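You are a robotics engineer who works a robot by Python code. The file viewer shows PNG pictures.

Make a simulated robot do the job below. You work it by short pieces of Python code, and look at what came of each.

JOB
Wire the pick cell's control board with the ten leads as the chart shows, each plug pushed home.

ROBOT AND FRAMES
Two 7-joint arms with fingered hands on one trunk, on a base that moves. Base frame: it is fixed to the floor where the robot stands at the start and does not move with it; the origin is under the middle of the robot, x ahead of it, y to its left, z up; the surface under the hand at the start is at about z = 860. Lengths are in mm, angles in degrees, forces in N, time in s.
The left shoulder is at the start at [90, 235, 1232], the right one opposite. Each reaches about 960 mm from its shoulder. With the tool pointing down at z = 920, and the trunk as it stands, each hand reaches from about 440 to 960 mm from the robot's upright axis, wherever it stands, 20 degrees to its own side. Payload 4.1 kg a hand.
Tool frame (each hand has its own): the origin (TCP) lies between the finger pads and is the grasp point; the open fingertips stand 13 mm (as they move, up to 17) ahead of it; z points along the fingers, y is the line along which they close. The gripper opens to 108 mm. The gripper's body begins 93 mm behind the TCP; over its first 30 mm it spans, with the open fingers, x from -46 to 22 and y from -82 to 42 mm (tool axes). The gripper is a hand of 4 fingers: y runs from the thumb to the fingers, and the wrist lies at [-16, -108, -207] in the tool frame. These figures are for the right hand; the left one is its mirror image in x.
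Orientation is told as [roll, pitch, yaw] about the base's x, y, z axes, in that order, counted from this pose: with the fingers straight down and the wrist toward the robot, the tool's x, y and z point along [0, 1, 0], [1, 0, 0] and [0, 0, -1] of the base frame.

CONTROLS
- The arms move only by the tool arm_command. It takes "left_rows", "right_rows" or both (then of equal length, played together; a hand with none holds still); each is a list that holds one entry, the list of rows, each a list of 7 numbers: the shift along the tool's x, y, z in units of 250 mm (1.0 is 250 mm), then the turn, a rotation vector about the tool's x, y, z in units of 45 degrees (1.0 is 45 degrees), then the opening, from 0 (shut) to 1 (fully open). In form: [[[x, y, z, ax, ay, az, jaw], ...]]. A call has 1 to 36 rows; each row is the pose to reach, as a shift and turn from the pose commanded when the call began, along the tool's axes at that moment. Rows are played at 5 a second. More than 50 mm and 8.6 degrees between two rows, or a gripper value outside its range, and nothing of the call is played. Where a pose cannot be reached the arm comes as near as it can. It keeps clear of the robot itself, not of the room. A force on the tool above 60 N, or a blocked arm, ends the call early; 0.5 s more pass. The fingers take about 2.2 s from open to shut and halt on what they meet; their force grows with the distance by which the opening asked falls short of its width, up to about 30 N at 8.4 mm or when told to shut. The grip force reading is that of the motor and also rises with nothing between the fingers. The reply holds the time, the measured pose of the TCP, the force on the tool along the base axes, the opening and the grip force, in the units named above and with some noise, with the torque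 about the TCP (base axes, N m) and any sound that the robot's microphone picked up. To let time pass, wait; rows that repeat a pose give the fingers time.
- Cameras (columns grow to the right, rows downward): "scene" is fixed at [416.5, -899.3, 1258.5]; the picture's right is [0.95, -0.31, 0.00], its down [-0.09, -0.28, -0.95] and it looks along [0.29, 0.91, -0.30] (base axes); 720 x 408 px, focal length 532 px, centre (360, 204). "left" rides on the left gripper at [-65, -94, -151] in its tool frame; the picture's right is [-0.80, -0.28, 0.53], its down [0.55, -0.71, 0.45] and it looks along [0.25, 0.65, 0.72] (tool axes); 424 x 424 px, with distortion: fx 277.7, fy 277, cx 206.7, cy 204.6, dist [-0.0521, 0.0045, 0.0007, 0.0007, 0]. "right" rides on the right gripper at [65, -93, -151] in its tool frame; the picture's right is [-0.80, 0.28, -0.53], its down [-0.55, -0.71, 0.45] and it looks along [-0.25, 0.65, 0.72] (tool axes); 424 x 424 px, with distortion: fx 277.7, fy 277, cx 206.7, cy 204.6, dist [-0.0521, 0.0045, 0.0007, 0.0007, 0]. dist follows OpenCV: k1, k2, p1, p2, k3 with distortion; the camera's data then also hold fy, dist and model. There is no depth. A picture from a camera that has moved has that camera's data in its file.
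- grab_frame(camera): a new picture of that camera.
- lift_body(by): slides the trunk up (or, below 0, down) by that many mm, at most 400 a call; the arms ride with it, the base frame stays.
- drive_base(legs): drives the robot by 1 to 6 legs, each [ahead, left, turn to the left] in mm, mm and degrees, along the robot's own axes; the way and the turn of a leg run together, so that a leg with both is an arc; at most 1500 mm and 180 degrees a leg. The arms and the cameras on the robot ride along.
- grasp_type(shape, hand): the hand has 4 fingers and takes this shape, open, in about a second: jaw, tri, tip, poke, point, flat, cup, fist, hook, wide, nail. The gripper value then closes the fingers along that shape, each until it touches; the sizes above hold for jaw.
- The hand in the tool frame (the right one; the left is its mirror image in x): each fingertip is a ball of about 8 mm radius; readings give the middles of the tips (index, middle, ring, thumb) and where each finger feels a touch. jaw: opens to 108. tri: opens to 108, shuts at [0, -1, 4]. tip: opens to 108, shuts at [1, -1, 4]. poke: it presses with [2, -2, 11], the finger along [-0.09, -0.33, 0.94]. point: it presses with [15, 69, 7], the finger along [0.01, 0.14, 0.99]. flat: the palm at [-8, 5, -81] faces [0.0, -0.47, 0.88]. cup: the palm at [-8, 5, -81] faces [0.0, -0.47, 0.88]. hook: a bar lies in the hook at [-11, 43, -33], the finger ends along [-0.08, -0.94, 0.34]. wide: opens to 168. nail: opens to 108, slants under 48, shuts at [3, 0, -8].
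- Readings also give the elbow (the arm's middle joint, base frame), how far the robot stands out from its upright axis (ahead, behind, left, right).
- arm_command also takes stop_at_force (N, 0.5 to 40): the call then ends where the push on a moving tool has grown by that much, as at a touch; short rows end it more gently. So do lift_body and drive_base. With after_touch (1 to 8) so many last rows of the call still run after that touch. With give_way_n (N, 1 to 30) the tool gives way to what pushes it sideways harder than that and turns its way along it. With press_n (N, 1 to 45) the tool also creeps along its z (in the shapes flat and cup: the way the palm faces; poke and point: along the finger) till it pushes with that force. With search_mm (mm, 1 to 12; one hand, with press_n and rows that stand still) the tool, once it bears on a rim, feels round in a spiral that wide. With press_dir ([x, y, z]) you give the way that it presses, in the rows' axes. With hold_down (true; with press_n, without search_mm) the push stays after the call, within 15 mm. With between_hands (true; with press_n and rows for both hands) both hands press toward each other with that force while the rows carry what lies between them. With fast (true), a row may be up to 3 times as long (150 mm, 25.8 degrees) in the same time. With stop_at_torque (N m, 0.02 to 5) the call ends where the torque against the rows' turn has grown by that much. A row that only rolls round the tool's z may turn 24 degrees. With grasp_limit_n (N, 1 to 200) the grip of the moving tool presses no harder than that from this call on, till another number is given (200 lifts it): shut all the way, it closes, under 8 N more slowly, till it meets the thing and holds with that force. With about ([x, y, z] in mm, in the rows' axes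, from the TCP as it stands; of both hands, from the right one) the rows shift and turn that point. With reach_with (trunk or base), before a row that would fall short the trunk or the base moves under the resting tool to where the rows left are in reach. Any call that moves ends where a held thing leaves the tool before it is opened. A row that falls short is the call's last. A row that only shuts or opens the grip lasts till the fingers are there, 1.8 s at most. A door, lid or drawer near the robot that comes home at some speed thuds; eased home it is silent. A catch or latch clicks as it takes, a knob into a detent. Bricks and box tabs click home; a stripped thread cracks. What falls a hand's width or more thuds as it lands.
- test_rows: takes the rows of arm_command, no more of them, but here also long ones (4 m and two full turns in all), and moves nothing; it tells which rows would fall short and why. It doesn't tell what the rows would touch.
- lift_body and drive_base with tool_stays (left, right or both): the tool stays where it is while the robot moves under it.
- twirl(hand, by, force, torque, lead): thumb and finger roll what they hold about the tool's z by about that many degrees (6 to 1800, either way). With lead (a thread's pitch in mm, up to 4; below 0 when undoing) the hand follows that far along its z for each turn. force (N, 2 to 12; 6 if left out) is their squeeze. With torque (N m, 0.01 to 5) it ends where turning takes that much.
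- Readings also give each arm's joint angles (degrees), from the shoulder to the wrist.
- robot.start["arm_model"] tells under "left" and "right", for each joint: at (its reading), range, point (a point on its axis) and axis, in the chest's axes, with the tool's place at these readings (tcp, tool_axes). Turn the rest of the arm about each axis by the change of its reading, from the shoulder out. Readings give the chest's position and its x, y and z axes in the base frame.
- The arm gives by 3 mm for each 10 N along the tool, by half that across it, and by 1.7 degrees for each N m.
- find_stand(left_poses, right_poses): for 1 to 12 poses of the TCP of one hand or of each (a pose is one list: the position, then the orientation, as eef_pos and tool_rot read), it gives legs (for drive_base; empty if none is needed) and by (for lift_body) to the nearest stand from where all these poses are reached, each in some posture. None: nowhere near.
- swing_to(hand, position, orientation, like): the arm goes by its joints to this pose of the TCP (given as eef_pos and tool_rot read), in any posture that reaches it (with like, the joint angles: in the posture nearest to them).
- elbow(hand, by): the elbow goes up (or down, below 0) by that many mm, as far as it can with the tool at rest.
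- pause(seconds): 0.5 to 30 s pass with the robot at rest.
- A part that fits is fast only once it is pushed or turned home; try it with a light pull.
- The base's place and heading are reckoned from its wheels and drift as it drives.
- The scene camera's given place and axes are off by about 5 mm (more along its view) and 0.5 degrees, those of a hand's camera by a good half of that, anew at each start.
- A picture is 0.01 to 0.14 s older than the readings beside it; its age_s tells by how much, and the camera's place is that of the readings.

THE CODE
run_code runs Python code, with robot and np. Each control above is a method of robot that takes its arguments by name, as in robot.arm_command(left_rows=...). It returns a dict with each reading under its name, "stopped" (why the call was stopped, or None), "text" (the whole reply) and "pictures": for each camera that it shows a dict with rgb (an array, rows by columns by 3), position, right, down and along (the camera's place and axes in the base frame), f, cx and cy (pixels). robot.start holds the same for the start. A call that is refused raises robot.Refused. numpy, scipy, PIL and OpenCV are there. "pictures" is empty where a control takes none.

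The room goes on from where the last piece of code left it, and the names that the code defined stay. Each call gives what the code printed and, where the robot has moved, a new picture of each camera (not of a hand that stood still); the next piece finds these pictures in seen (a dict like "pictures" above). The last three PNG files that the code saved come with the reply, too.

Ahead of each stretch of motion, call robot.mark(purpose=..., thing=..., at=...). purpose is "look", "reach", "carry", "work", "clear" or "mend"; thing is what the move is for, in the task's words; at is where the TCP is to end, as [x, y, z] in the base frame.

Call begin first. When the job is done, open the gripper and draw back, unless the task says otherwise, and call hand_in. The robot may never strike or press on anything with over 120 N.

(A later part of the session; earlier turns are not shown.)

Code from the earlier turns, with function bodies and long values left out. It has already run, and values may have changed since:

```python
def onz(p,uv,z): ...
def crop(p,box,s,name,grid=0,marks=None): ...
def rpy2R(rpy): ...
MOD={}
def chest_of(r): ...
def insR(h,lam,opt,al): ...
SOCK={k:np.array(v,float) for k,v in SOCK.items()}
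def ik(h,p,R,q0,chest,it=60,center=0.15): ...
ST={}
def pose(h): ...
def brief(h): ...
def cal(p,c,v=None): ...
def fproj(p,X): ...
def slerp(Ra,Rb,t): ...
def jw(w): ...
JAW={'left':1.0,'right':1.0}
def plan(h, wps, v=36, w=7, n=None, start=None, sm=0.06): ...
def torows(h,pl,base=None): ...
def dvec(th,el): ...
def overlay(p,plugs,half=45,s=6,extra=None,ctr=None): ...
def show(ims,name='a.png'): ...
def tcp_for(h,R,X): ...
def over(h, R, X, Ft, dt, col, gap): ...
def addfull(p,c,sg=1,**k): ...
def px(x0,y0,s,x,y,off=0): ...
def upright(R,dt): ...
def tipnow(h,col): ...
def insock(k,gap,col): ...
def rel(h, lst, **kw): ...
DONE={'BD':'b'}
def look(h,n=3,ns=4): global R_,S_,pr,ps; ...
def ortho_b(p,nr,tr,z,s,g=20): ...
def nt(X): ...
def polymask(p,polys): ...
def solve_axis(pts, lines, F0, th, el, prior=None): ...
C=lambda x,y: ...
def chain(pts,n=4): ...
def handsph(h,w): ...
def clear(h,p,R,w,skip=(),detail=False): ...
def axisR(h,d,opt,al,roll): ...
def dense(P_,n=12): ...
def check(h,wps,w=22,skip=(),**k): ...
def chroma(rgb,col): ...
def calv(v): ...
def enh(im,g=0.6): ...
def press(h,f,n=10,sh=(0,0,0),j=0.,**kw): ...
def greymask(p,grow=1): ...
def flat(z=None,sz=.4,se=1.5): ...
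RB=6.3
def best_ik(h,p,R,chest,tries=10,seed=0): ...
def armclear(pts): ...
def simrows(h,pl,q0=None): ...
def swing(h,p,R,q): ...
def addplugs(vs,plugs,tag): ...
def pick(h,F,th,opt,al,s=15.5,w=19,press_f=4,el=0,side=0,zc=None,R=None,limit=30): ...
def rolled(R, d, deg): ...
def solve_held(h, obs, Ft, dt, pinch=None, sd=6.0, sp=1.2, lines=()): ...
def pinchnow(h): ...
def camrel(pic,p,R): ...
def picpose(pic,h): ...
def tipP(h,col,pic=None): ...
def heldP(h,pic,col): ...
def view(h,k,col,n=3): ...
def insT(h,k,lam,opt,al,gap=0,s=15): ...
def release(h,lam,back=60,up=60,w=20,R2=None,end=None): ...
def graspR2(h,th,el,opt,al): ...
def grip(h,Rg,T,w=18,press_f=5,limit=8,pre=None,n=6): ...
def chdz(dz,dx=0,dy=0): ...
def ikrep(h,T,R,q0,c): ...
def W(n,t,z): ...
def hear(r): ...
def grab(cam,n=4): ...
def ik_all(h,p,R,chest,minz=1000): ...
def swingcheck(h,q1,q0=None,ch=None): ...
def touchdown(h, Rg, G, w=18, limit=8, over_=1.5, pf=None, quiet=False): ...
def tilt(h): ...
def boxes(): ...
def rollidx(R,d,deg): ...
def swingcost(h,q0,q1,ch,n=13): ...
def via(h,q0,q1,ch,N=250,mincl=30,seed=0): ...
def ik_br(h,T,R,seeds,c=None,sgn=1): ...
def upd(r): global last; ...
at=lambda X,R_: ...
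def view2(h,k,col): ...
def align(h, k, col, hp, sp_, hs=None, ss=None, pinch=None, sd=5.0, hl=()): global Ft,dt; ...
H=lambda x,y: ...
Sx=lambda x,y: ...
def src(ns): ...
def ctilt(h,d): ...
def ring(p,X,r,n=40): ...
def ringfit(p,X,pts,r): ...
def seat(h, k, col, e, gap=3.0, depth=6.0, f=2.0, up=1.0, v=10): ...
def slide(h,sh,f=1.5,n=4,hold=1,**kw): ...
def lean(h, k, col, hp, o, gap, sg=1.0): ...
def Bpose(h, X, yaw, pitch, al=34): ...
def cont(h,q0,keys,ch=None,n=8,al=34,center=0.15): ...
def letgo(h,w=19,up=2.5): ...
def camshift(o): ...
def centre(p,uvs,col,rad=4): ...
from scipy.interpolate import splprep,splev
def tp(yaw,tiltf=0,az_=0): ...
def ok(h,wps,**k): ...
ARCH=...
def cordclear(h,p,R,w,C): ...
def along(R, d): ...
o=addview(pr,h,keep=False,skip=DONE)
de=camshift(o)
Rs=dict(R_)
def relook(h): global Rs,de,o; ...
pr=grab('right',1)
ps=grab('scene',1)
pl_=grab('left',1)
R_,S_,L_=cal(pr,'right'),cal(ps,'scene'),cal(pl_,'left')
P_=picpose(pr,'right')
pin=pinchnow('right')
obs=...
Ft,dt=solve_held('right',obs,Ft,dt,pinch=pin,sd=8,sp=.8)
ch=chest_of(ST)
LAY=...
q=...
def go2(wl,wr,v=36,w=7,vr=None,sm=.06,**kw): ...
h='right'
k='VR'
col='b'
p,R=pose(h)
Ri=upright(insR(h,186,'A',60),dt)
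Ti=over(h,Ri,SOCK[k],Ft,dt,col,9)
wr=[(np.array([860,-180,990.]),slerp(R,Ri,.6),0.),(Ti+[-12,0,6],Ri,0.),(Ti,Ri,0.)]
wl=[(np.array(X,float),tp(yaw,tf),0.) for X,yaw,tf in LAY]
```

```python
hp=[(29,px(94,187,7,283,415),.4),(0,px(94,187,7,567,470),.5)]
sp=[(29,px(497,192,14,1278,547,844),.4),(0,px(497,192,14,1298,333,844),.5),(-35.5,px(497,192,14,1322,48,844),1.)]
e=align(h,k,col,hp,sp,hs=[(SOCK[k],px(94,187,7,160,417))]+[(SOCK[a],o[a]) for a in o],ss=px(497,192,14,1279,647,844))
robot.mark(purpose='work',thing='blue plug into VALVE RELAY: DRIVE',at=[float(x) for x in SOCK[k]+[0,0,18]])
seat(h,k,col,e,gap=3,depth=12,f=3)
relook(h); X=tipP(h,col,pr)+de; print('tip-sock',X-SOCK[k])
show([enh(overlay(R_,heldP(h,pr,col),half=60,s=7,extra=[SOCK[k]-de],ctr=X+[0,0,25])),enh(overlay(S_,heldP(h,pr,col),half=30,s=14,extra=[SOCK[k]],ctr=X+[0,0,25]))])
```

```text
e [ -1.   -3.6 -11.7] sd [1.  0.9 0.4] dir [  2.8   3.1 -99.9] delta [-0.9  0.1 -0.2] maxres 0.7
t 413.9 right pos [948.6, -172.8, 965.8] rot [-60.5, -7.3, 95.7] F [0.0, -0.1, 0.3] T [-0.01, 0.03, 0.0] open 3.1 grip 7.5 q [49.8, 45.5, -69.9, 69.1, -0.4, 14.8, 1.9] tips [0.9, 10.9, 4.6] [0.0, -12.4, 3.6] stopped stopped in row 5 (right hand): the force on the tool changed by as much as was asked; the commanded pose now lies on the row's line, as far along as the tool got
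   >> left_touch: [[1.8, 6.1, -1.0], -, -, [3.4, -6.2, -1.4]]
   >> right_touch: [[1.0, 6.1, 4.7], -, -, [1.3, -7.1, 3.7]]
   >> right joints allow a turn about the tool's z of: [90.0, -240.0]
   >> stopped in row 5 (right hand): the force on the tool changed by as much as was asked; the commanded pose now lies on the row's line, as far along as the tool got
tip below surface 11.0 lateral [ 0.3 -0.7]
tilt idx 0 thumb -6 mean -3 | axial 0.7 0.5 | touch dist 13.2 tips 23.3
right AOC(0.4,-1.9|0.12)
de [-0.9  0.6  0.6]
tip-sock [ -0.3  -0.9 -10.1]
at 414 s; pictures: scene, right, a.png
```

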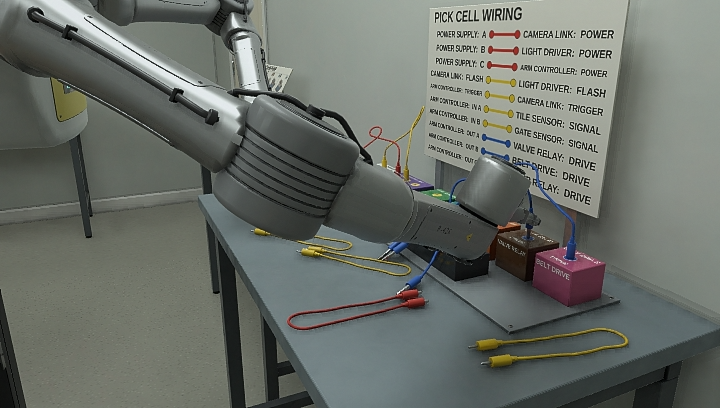

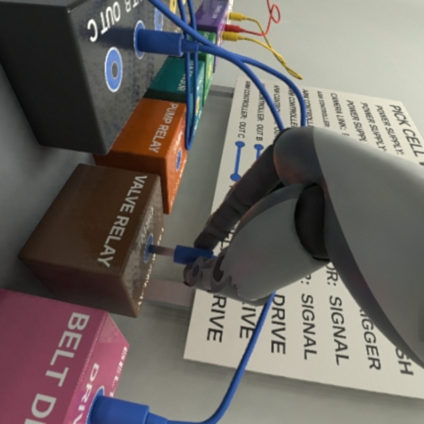

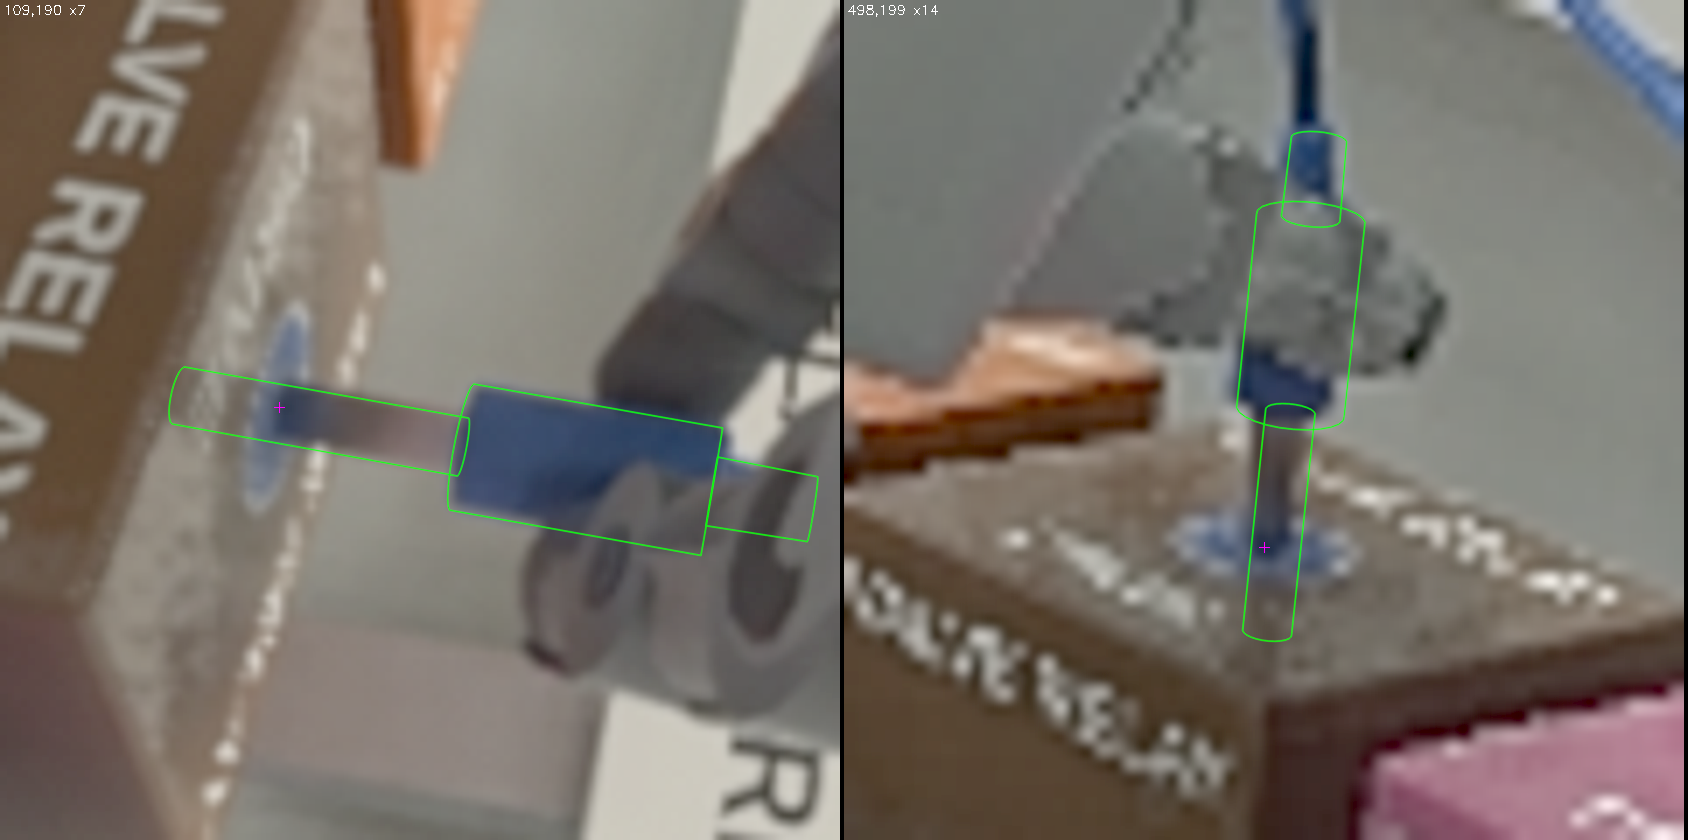

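```python
def stroke(h,d,limit=22,f=20,sh=(0,0),step=4.5,pre=1):
    p0=pose(h)[0]; n=int(np.ceil(d/step))
    rel(h,[([sh[0],sh[1],0],0.)]*pre+[([sh[0],sh[1],-d*(i+1)/n],0.) for i in range(n)],stop_at_force=f,grasp_limit_n=limit); brief(h); print('moved',pose(h)[0]-p0); ctilt(h,dt)
def seeplug(h,k,col,half=45):
    relook(h); P=insock(k,0,col); c=SOCK[k]+[0,0,14]
    show([enh(overlay(Rs,P,half=half,s=840//(2*half),ctr=c)),enh(overlay(S_,P,half=20,s=21,ctr=c))])
stroke(h,22.5); seeplug(h,k,col)
```

```text
t 415.6 right pos [950.0, -172.1, 947.8] rot [-60.8, -7.3, 95.8] F [1.5, 0.0, 9.9] T [-0.08, -0.08, 0.02] open 2.8 grip 22.6 q [48.4, 43.4, -68.8, 66.1, -0.4, 16.3, -0.3] tips [0.9, 10.9, 4.6] [0.8, -12.6, 4.0] stopped None
   >> left_touch: [[2.0, 6.2, -1.3], -, -, [2.6, -5.5, -1.2]]
   >> right_touch: [[1.0, 7.0, 3.6], -, -, [0.6, -5.6, 3.8]]
   >> right joints allow a turn about the tool's z of: [90.0, -240.0]
moved [  1.4   0.7 -18. ]
tilt idx -13 thumb -1 mean -7 | axial 0.1 -1.1 | touch dist 12.6 tips 23.5
right 
de [0. 0. 0.]
at 416 s; pictures: scene, right, a.png
```

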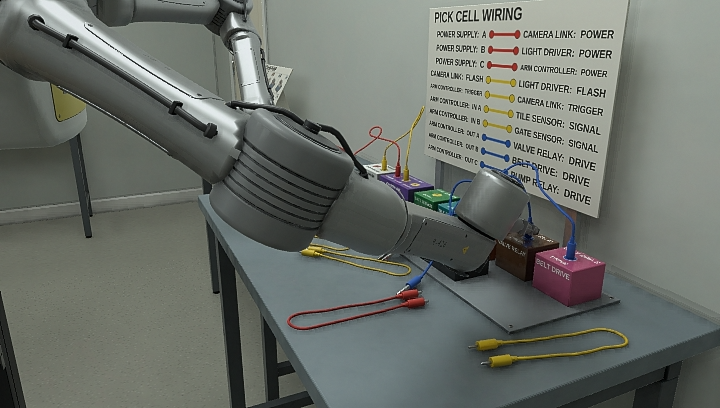

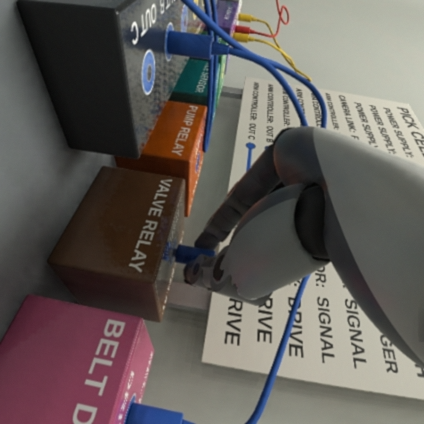

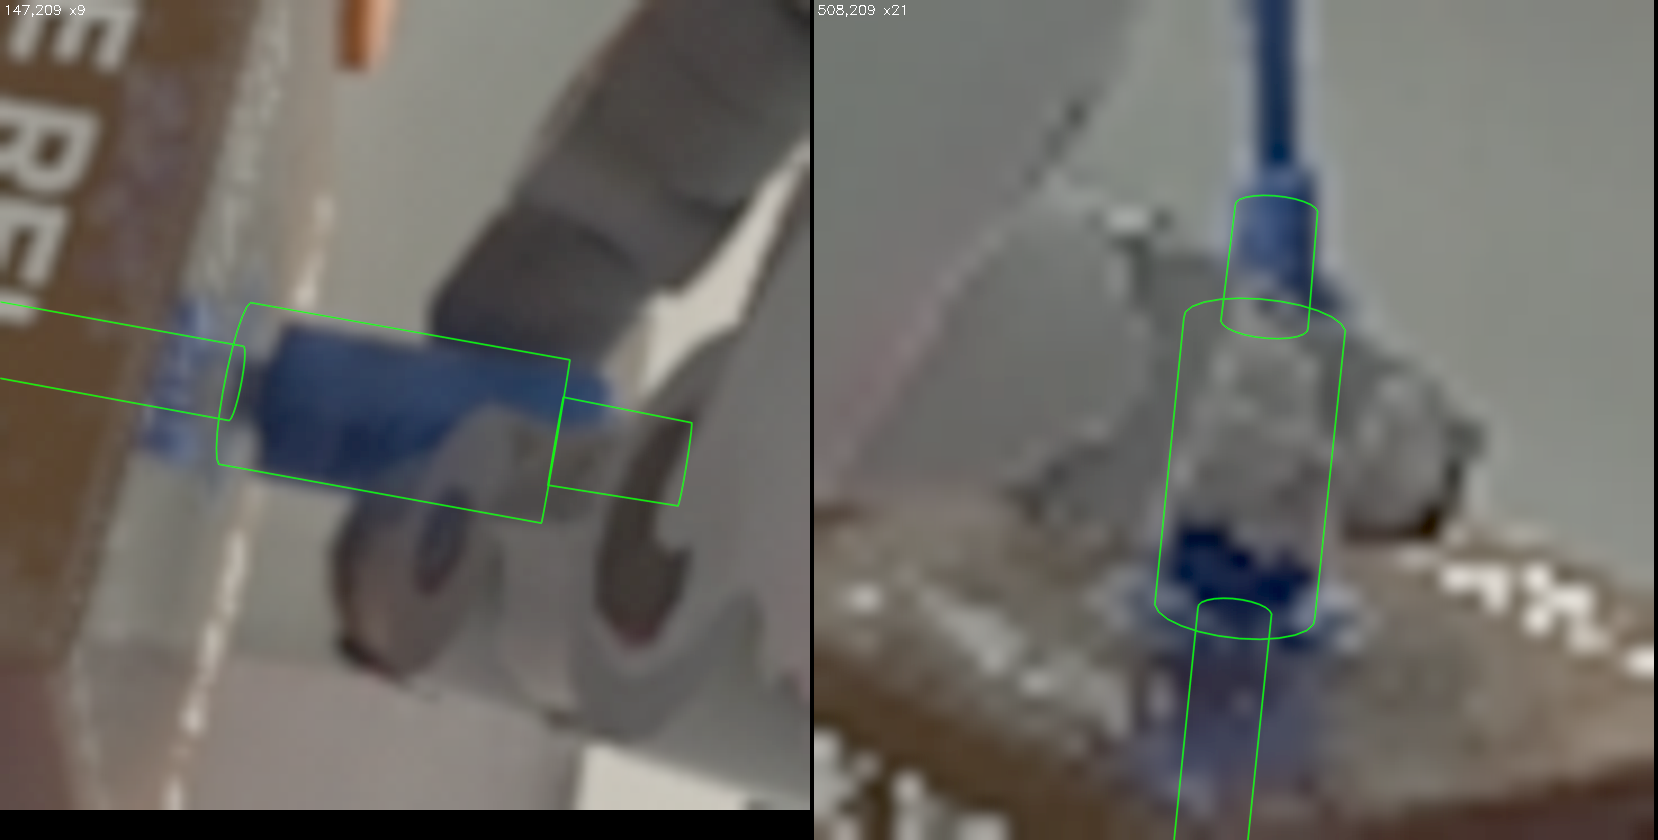

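```python
stroke(h,5.5,limit=24,f=12,sh=(0.5,0),step=3,pre=0); seeplug(h,k,col)
```

```text
!! heard: snap
t 416.5 right pos [949.6, -170.9, 945.9] rot [-60.9, -7.2, 95.8] F [0.2, 1.0, 14.4] T [-0.08, -0.03, -0.02] open 2.6 grip 23.7 q [48.2, 42.9, -68.6, 65.2, -0.4, 16.8, -0.8] tips [0.9, 10.9, 4.6] [0.8, -12.6, 4.0] stopped None
   >> left_touch: [[1.7, 6.0, -1.0], -, -, [3.0, -6.1, -1.0]]
   >> right_touch: [[1.3, 6.0, 5.0], -, -, [1.1, -6.0, 4.8]]
   >> right joints allow a turn about the tool's z of: [90.0, -240.0]
   >> heard: snap
moved [-0.4  1.2 -1.9]
tilt idx 2 thumb 5 mean 3 | axial 1.2 -0.2 | touch dist 12.0 tips 23.5
right 
de [0. 0. 0.]
at 417 s; pictures: scene, a.png
```

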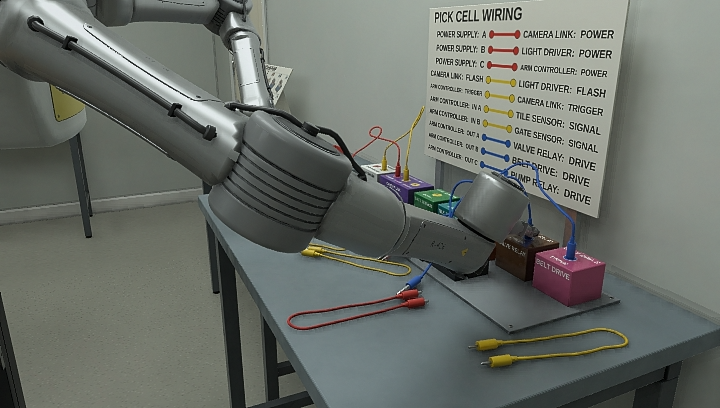

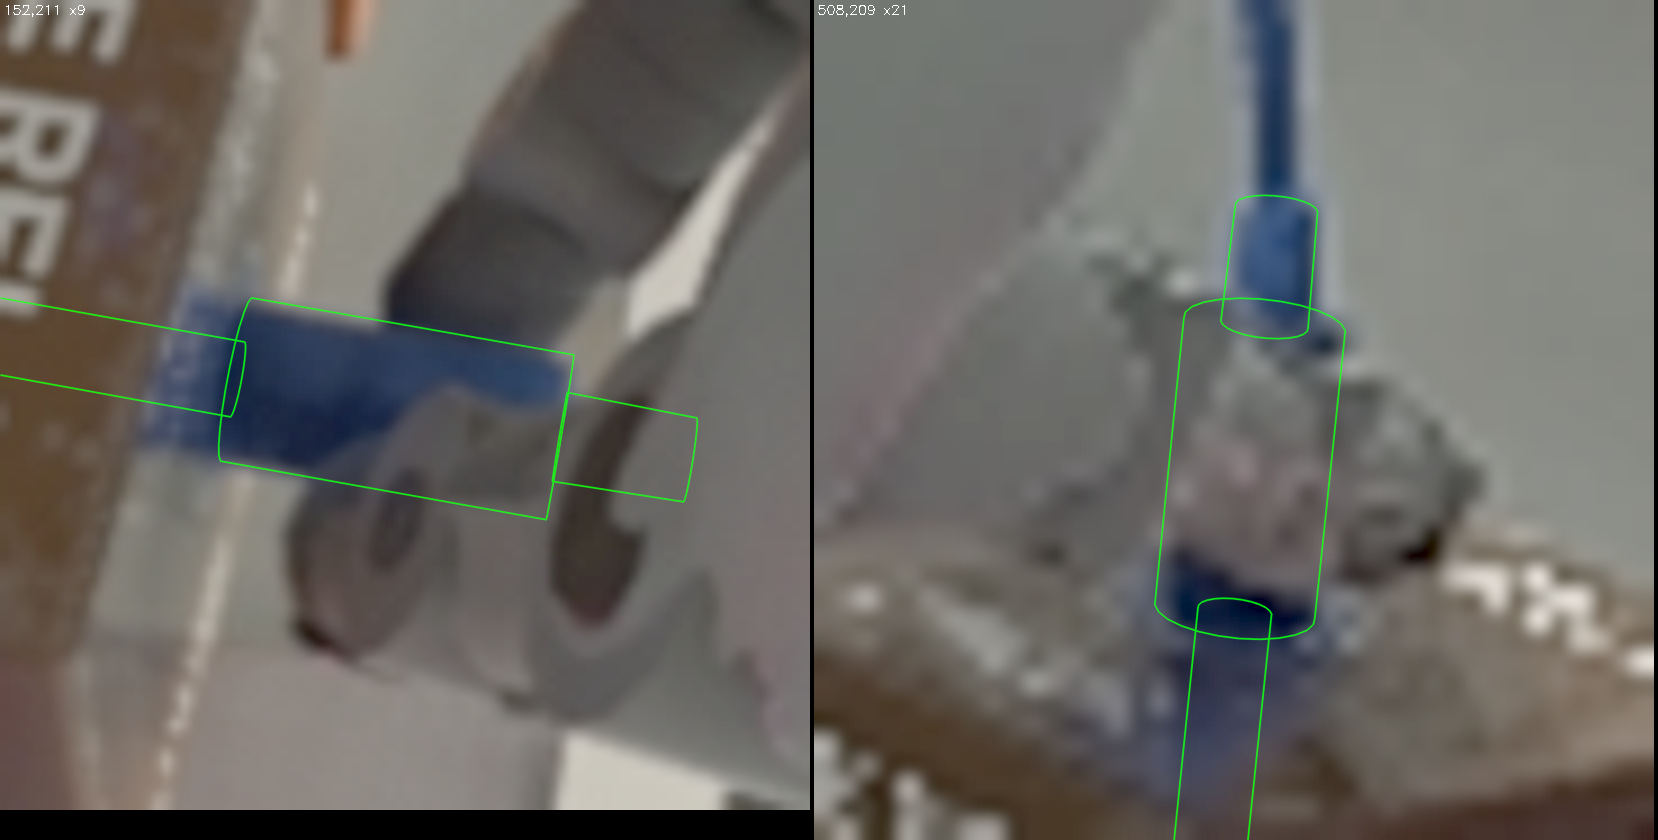

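```python
DONE['VR']='b'
robot.mark(purpose='clear',thing='blue plug in VALVE RELAY; red plug on the table',at=[730,-190,1030])
Rr,Rl=pose('right')[1],pose('left')[1]
row=lambda R,s,j:[float(a) for a in np.r_[R.T@np.array(s,float)/250,0,0,0,j]]
r=upd(robot.arm_command(right_rows=[[row(Rr,[0,0,3],jw(12)),row(Rr,[0,0,4],jw(20)),row(Rr,[0,0,4],jw(20)),row(Rr,[0,0,4],jw(20))]],left_rows=[[row(Rl,[0,0,-4],0),row(Rl,[0,0,-9],0),row(Rl,[0,0,-9],jw(14)),row(Rl,[0,0,-9],jw(24))]])); JAW['right']=jw(20); JAW['left']=jw(24)
print(ST['right_touch'],ST['left_touch'],ST['left_ft_force'])
p,R=pose('right'); Rh=rpy2R([-25,0,100])
wr=[(p+[-25,-4,12],R,jw(20)),(p+[-90,-22,45],slerp(R,Rh,.2),jw(20)),(np.array([760,-215,1030.]),slerp(R,Rh,.6),jw(20)),(np.array([700,-150,1020.]),Rh,jw(20))]
p2,R2=pose('left'); wl=[(p2+[0,0,30],R2,jw(24)),(p2+[0,0,75],R2,jw(24))]
if go2(wl,wr,v=30,vr=34):
    relook('right'); pl_=grab('left',3); L_=cal(pl_,'left')
    show([enh(crop(pr,(0,0,424,424),3,'c.png'),.75)],'a.png'); crop(ps,(340,130,600,320),6,'c.png')
```

```text
None None [-0.3, 0.5, 0.4]
11 rows every row is in reach
t 421.3 left pos [557.3, 319.2, 945.5] rot [-0.2, 0.1, 59.9] F [0.0, 0.5, 0.5] T [0.0, -0.02, 0.04] open 22.2 grip 0.0 q [85.5, 63.5, -112.6, 129.8, -128.4, 87.6, -26.9] tips [-2.0, 20.0, -6.7] [-0.6, -19.6, -8.9] stopped None
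   >> left joints allow a turn about the tool's z of: [120.0, -250.0]
   >> right joints allow a turn about the tool's z of: [140.0, -260.0]
t 421.3 right pos [698.1, -150.8, 1022.6] rot [-25.0, 0.1, 99.8] F [-0.2, -0.7, -0.7] T [0.06, 0.01, -0.01] open 22.9 grip 0.1 q [95.4, 67.1, -127.5, 116.4, 1.7, 4.8, 41.3] tips [-0.3, 18.6, 3.5] [-0.6, -18.8, 2.3] stopped None
   >> left joints allow a turn about the tool's z of: [120.0, -250.0]
   >> right joints allow a turn about the tool's z of: [140.0, -260.0]
right PC(0.4,2.2|0.17) AOC(0.4,1.4|0.06) PR(0.3,1.2|0.05)
de [ 0.  -1.1 -0.3]
at 421 s; pictures: scene, right, left, a.png, c.png
```

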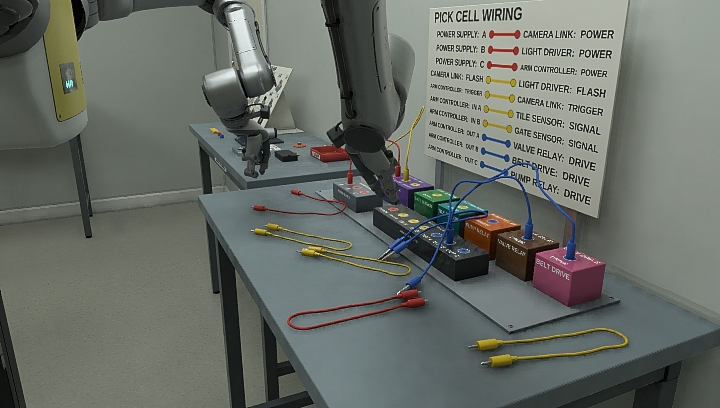

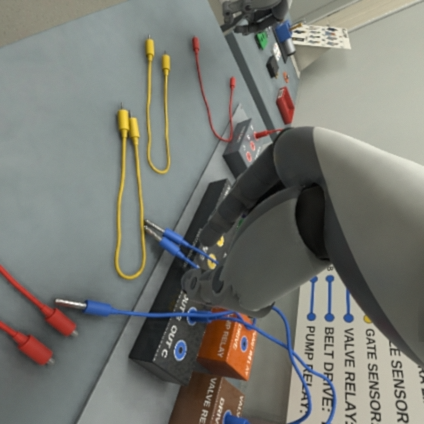

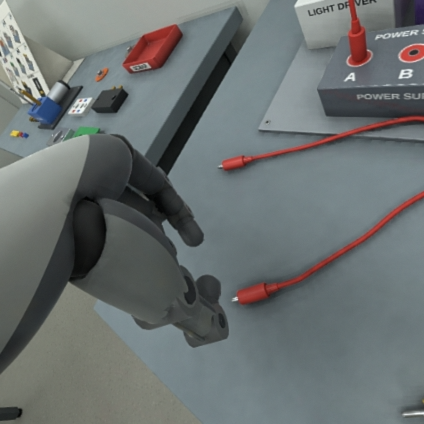

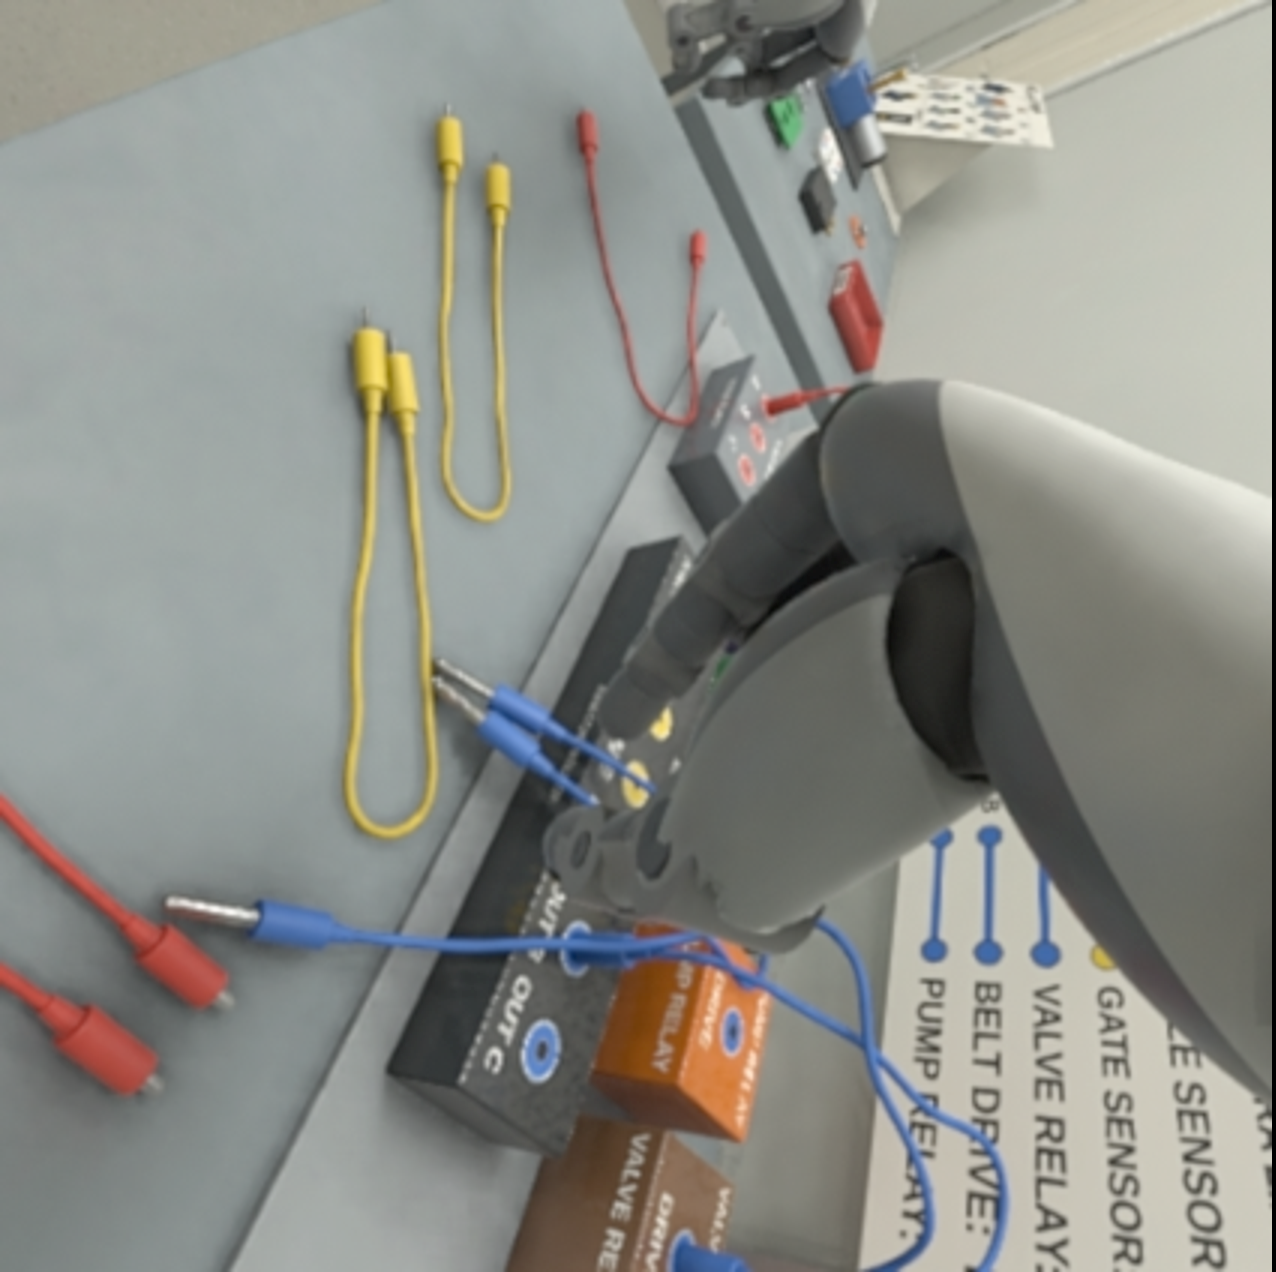

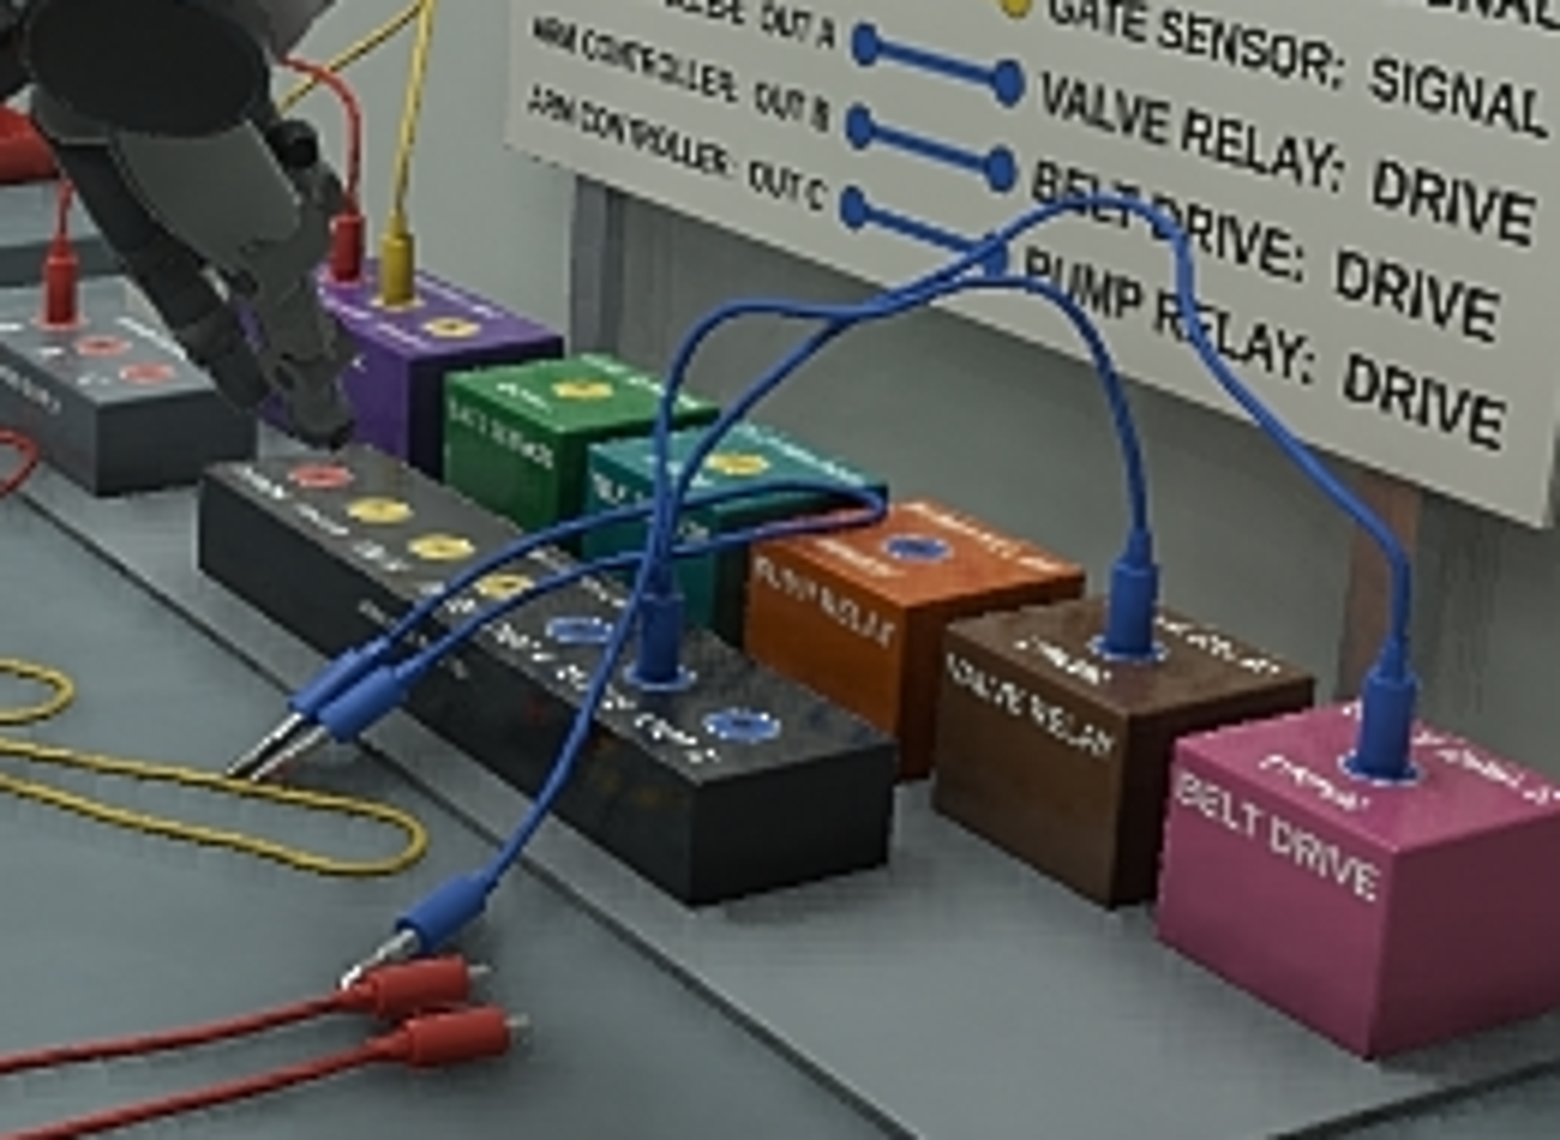

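```python
h='right'
show([enh(crop(pr,(135,205,215,275),11,'c.png'),.75),enh(crop(ps,(372,228,422,268),19,'c.png'),.75)],'a.png')
show([enh(crop(pr,(45,280,135,330),10,'c.png'),.75),enh(crop(ps,(390,265,435,300),19,'c.png'),.75)],'b.png')
def tricord(pA,uvA,pB,uvB,z0=862,z1=1120):
    tck,_=splprep(np.array(uvB,float).T,s=.5,k=3); Bs=np.array(splev(np.linspace(0,1,500),tck)).T; out=[]
    for a in uvA:
        zs=np.arange(z0,z1,1.); X=np.array([onz(pA,np.array(a,float)[None],z)[0] for z in zs]); X=X[(X-pA['position'])@pA['along']>0]; d=np.linalg.norm(fproj(pB,X)[:,None]-Bs[None],axis=2).min(1)
        i=[j for j in range(1,len(d)-1) if d[j]<d[j-1] and d[j]<=d[j+1] and d[j]<2.]; out.append([X[j] for j in i]); print([X[j].round().tolist() for j in i])
    return out
uvS=[px(340,130,6,*a) for a in [(490,880),(560,770),(615,650),(655,530),(663,420),(690,335),(750,303),(830,312),(900,300),(990,281),(1060,295),(1110,370),(1135,460),(1140,530)]]
uvR=[px(0,0,3,*a) for a in [(360,938),(450,946),(540,944),(680,942),(760,928),(825,920),(858,965),(870,1040),(900,1115),(928,1190),(925,1245),(880,1268)]]
C=tricord(S_,uvS[1:-1],Rs,uvR)
```

```text
[[792.0, -136.0, 896.0]]
[[818.0, -116.0, 922.0]]
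[[838.0, -98.0, 951.0]]
[[844.0, -87.0, 981.0]]
[[859.0, -73.0, 1002.0]]
[[870.0, -88.0, 1015.0]]
[[889.0, -101.0, 1014.0]]
[[904.0, -115.0, 1020.0], [862.0, -183.0, 1041.0]]
[[921.0, -133.0, 1029.0], [904.0, -160.0, 1037.0]]
[[953.0, -121.0, 1019.0], [934.0, -150.0, 1028.0]]
[[1028.0, -44.0, 968.0], [947.0, -157.0, 1007.0]]
[[1178.0, 145.0, 864.0]]
at 421 s; pictures: a.png, c.png, b.png
```

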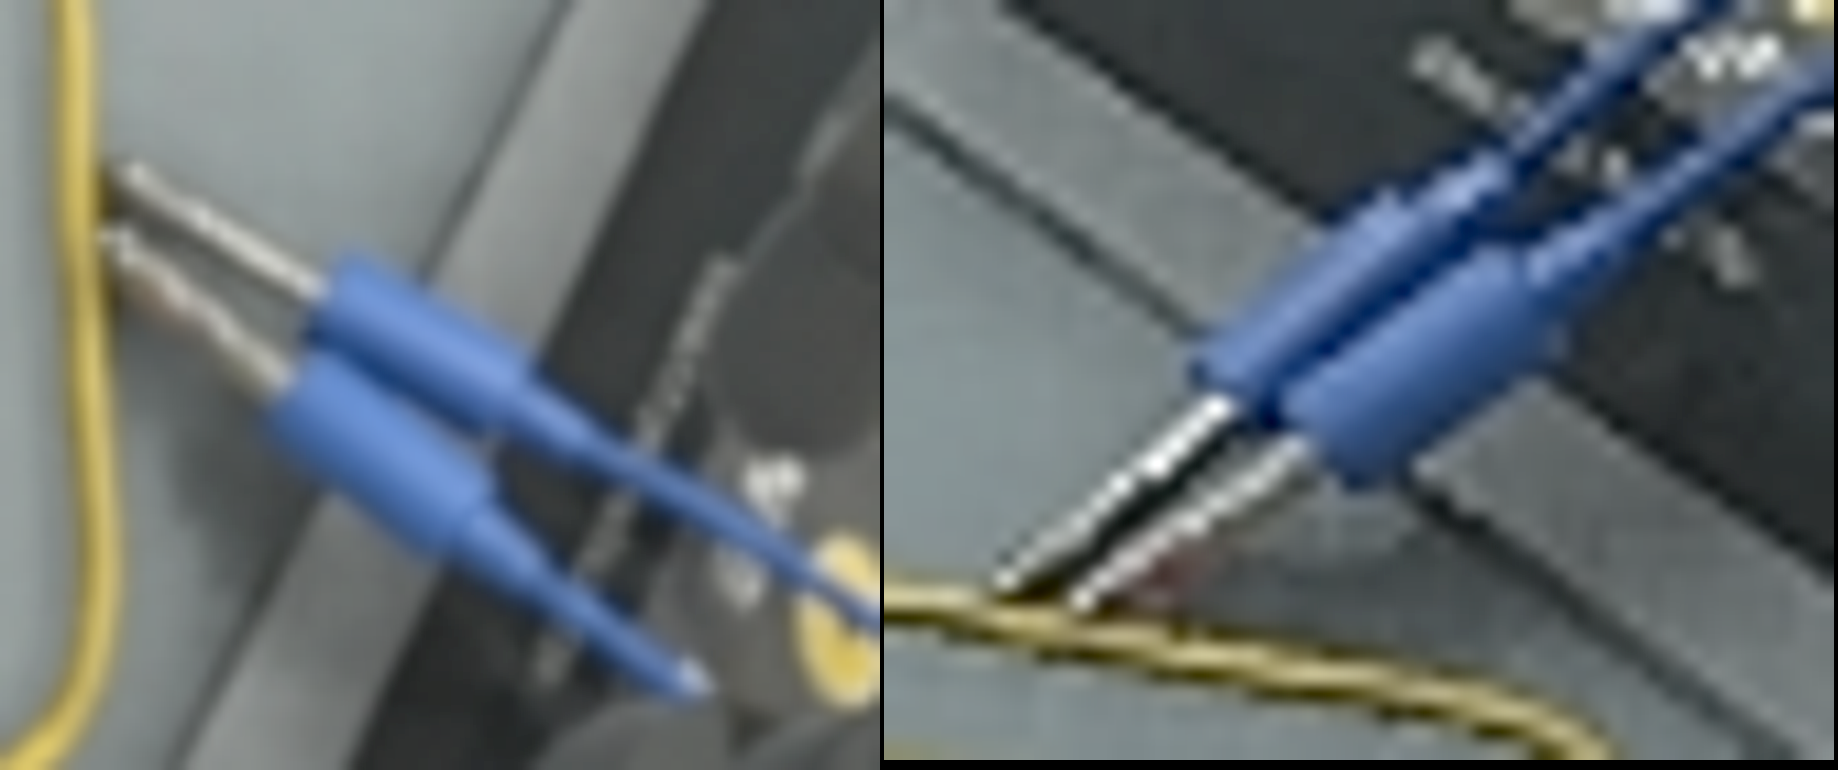

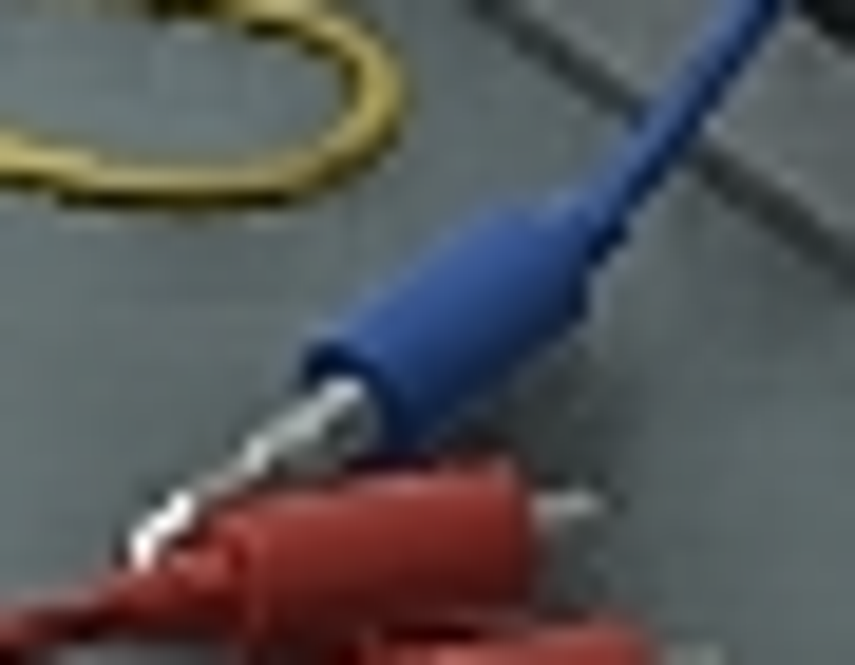

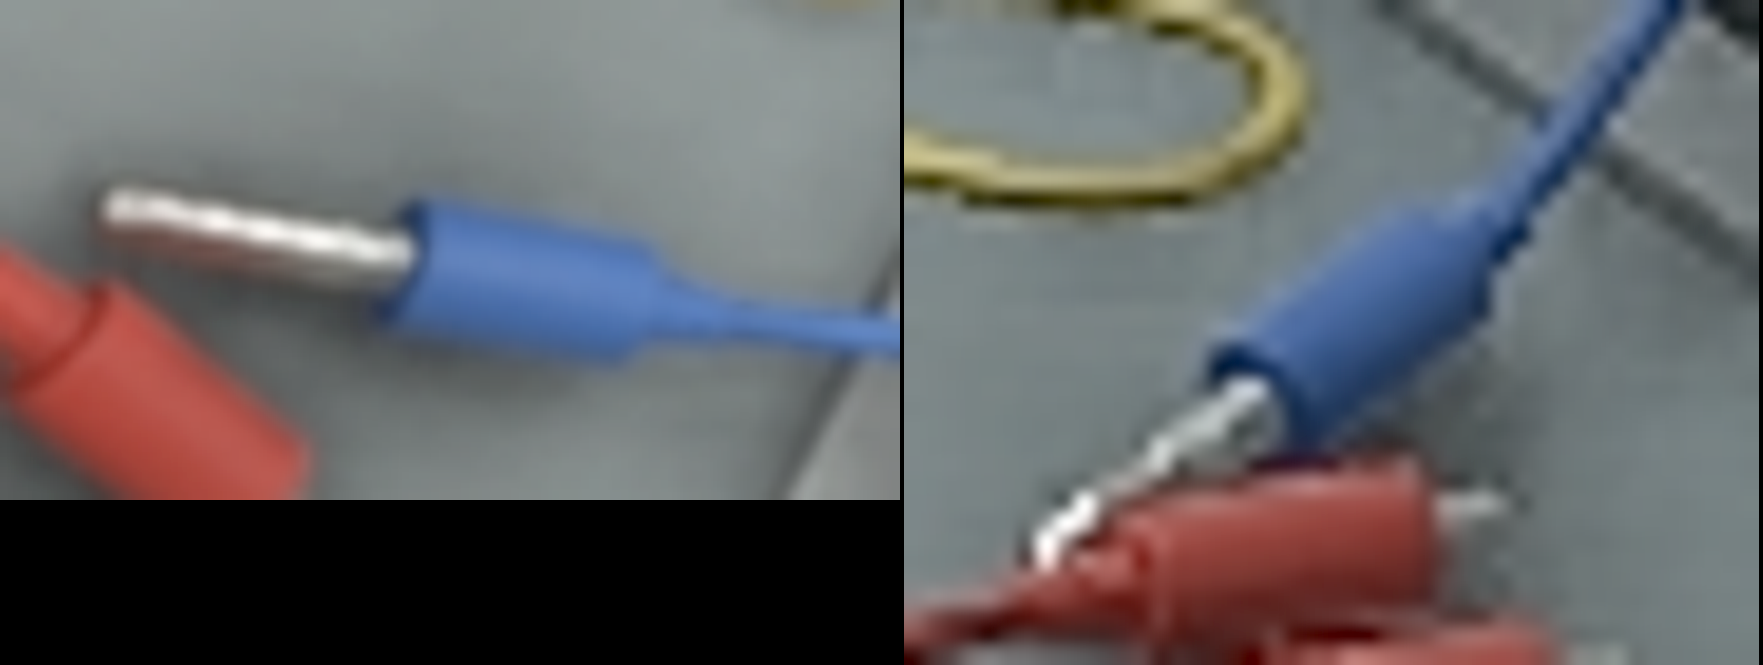

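```python
CB2=np.array([[760,-152,880],[792,-136,896],[818,-116,922],[838,-98,951],[844,-87,981],[859,-73,1002],[870,-88,1015],[889,-101,1014],[904,-115,1020],[921,-133,1029],[934,-150,1028],[947,-157,1007],[953,-168,965.]])
a=lambda x,y:px(135,205,11,x,y); b=lambda x,y:px(372,228,19,x,y,884)
Fr,thr,elr=solve_axis([(Rs,0,a(295,388),.5),(Rs,-25,a(468,520),.5),(Rs,29,a(110,243),.7),(S_,0,b(1320,445),.5),(S_,-25,b(1525,295),.5),(S_,29,b(1070,615),.7)],[],np.array([750,-30,880.]),190,-30)
Fl,thl,ell=solve_axis([(Rs,0,a(325,300),.5),(Rs,-25,a(515,400),.5),(Rs,29,a(108,170),.7),(S_,0,b(1225,395),.5),(S_,-25,b(1420,232),.5),(S_,29,b(995,595),.7)],[],np.array([750,-10,880.]),190,-30)
a=lambda x,y:px(45,280,10,x,y); b=lambda x,y:px(390,265,19,x,y,904)
Fa,tha,ela=solve_axis([(Rs,0,a(408,263),.5),(Rs,-25,a(645,303),.5),(Rs,29,a(105,215),.7),(S_,0,b(1258,400),.5),(S_,-25,b(1452,260),.5),(S_,29,b(1035,560),.7)],[],np.array([730,-165,872.]),215,-15)
print('body centres',Fr-15*dvec(thr,elr),Fl-15*dvec(thl,ell),Fa-15*dvec(tha,ela))
for opt,al in (('A',60),('A',45),('B',34)):
  for lam in (110,125,140,155):
    T,R=insT(h,'PR',lam,opt,al,0,16); T2=T+[0,0,36]
    print(opt,al,lam,clear(h,T,R,14,skip=('P',),detail=True)[:2],cordclear(h,T,R,14,CB2)[0],cordclear(h,T2,R,14,CB2)[0],cordclear(h,T2,R,14,ARCH)[0],ikrep(h,T,R,ST['right_joint angles'],chest_of(ST)))
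```

```text
F [754.8 -50.9 879.4] th,el [174.1 -33.9] sd [0.8 1.2 1.  4.  3.2] res [ 0.6  0.3 -0.5 -0.2 -0.5 -0.4 -0.1 -0.2  0.3 -0.2  0.4  0.1]
F [749.2 -40.9 881.3] th,el [186.3 -34.2] sd [0.8 1.3 1.1 3.9 3.7] res [ 0.2 -0.6 -1.5 -0.2  0.7  0.8  0.3 -0.1 -0.2 -0.4  0.8 -0.6]
F [ 733.1 -171.   869.1] th,el [208.7 -11.5] sd [0.5 0.4 0.7 0.8 1.5] res [ 0.2  0.3 -1.1  0.3  0.9 -0.5  0.4 -0.3 -1.3 -0.6  1.   0.7]
body centres [767.2 -52.2 887.7] [761.5 -39.6 889.7] [ 746.  -163.9  872.1]
A 60 110 (21.6, 'T') 39.1 33.5 37.0 e 0/0 mg 30 q [65, 7, -83, 48, 4, -77, 38] elb [ 554. -189. 1141.] arm 43
A 60 125 (19.8, 'T') 22.2 19.1 30.1 e 0/0 mg 39 q [60, 16, -79, 63, -5, -69, 32] elb [ 548. -256. 1125.] arm 43
A 60 140 (19.1, 'T') 4.2 4.3 19.8 e 0/0 mg 46 q [55, 23, -76, 72, -10, -56, 25] elb [ 535. -310. 1116.] arm 43
A 60 155 (8.4, 'cordAOB') -14.7 -9.8 6.7 e 0/0 mg 53 q [53, 30, -74, 76, -12, -39, 19] elb [ 523. -354. 1118.] arm 43
A 45 110 (31.8, 'T') 29.9 31.5 31.1 e 0/0 mg 38 q [67, 15, -81, 59, 15, -73, 43] elb [ 569. -232. 1165.] arm 84
A 45 125 (28.7, 'T') 13.4 19.9 24.0 e 0/0 mg 45 q [63, 22, -78, 69, 10, -64, 34] elb [ 561. -284. 1155.] arm 84
A 45 140 (27.2, 'T') -3.1 8.5 14.2 e 0/0 mg 51 q [60, 28, -77, 76, 10, -52, 25] elb [ 551. -327. 1153.] arm 84
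A 45 155 (15.0, 'cordAOB') -18.4 -0.9 3.4 e 0/0 mg 56 q [61, 33, -80, 78, 14, -36, 16] elb [ 547. -362. 1169.] arm 84
B 34 110 (-29.0, 'chart') 25.5 17.6 20.2 e 352/67 mg 2 q [104, 3, -145, 21, 15, 105, -8] elb [ 578. -103. 1361.] arm 326
B 34 125 (12.9, 'chart') 16.5 8.9 10.2 e 292/52 mg 2 q [102, -2, -145, 21, -3, 101, -10] elb [ 572.  -83. 1335.] arm 270
B 34 140 (32.4, 'T') 5.2 2.5 0.3 e 223/41 mg 2 q [99, -3, -145, 21, -18, 90, -13] elb [ 571.  -82. 1313.] arm 217
B 34 155 (22.5, 'cordAOB') -8.5 -1.9 -8.4 e 159/22 mg 2 q [83, -16, -90, 4, -124, 84, -33] elb [ 518.  -18. 1218.] arm 70
at 421 s; pictures: none, as the robot has not moved
```

```python
dl_=dvec(182,-34); Pl=Fl-15*dvec(thl,ell)
def plugclear(h,p,R,w,F,d,col='b'):
    A=handsph(h,w); X=p+A[:,:3]@R.T; C=np.array([F-d*s for s in np.linspace(2,23,8)]); return round((np.linalg.norm(X[:,None]-C[None],axis=2)-A[:,3:4]-RB).min(),1)
for al in (50,58,66):
  for ro in (25,35,45):
    R=rollidx(graspR2(h,182,-34,'A',al),dl_,ro); T=tcp_for(h,R,Pl)
    print(al,ro,'z',R[:,2].round(2),clear(h,T,R,22,detail=True),'nb',plugclear(h,T,R,22,Fr,dvec(thr,elr)),plugclear(h,T,R,12.6,Fr,dvec(thr,elr)),cordclear(h,T,R,22,CB2)[0],ikrep(h,T,R,ST['right_joint angles'],chest_of(ST)))
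```

```text
50 25 z [-0.1 -0.3 -0.9] (0.2, 'ctrl', [-28.0, 29.0, -38.0]) nb -0.6 -3.0 46.5 e 0/0 mg 29 q [87, 28, -118, 62, -46, 41, 133] elb [ 599. -284. 1303.] arm 103
50 35 z [-0.2 -0.5 -0.9] (-5.6, 'ctrl', [-10.0, 31.0, -34.0]) nb 1.8 -0.9 55.0 e 0/0 mg 25 q [89, 23, -120, 59, -54, 45, 147] elb [ 602. -252. 1310.] arm 106
50 45 z [-0.2 -0.6 -0.8] (-9.3, 'ctrl', [-10.0, 31.0, -34.0]) nb 4.0 1.0 63.6 e 0/0 mg 13 q [90, 19, -119, 54, -61, 52, 159] elb [ 602. -222. 1306.] arm 104
58 25 z [ 0.  -0.4 -0.9] (3.9, 'ctrl', [-28.0, 29.0, -38.0]) nb -0.5 -3.0 65.1 e 0/0 mg 8 q [98, 23, -139, 73, -24, 22, 121] elb [ 601. -241. 1366.] arm 105
58 35 z [-0.  -0.5 -0.9] (-1.3, 'ctrl', [-28.0, 29.0, -38.0]) nb 1.9 -0.9 73.1 e 0/0 mg 10 q [99, 19, -137, 67, -42, 30, 145] elb [ 601. -212. 1361.] arm 106
58 45 z [-0.1 -0.6 -0.8] (-6.4, 'ctrl', [-28.0, 29.0, -38.0]) nb 4.1 1.1 79.0 e 0/0 mg 11 q [97, 15, -132, 60, -57, 42, 161] elb [ 600. -191. 1344.] arm 103
66 25 z [ 0.1 -0.4 -0.9] (6.8, 'ctrl', [-28.0, 29.0, -38.0]) nb -0.4 -2.9 73.1 e 0/0 mg 48 q [77, 34, -98, 96, 65, -47, 5] elb [ 583. -339. 1264.] arm 103
66 35 z [ 0.1 -0.5 -0.8] (1.2, 'ctrl', [-28.0, 29.0, -38.0]) nb 1.9 -0.8 75.7 e 0/0 mg 51 q [75, 30, -94, 93, 62, -61, 9] elb [ 586. -313. 1243.] arm 103
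66 45 z [ 0.1 -0.6 -0.8] (-4.5, 'ctrl', [-28.0, 29.0, -38.0]) nb 4.1 1.2 78.8 e 233/23 mg 2 q [120, -2, -145, 88, 19, 13, 112] elb [ 536.  -49. 1446.] arm 257
at 421 s; pictures: none, as the robot has not moved
```

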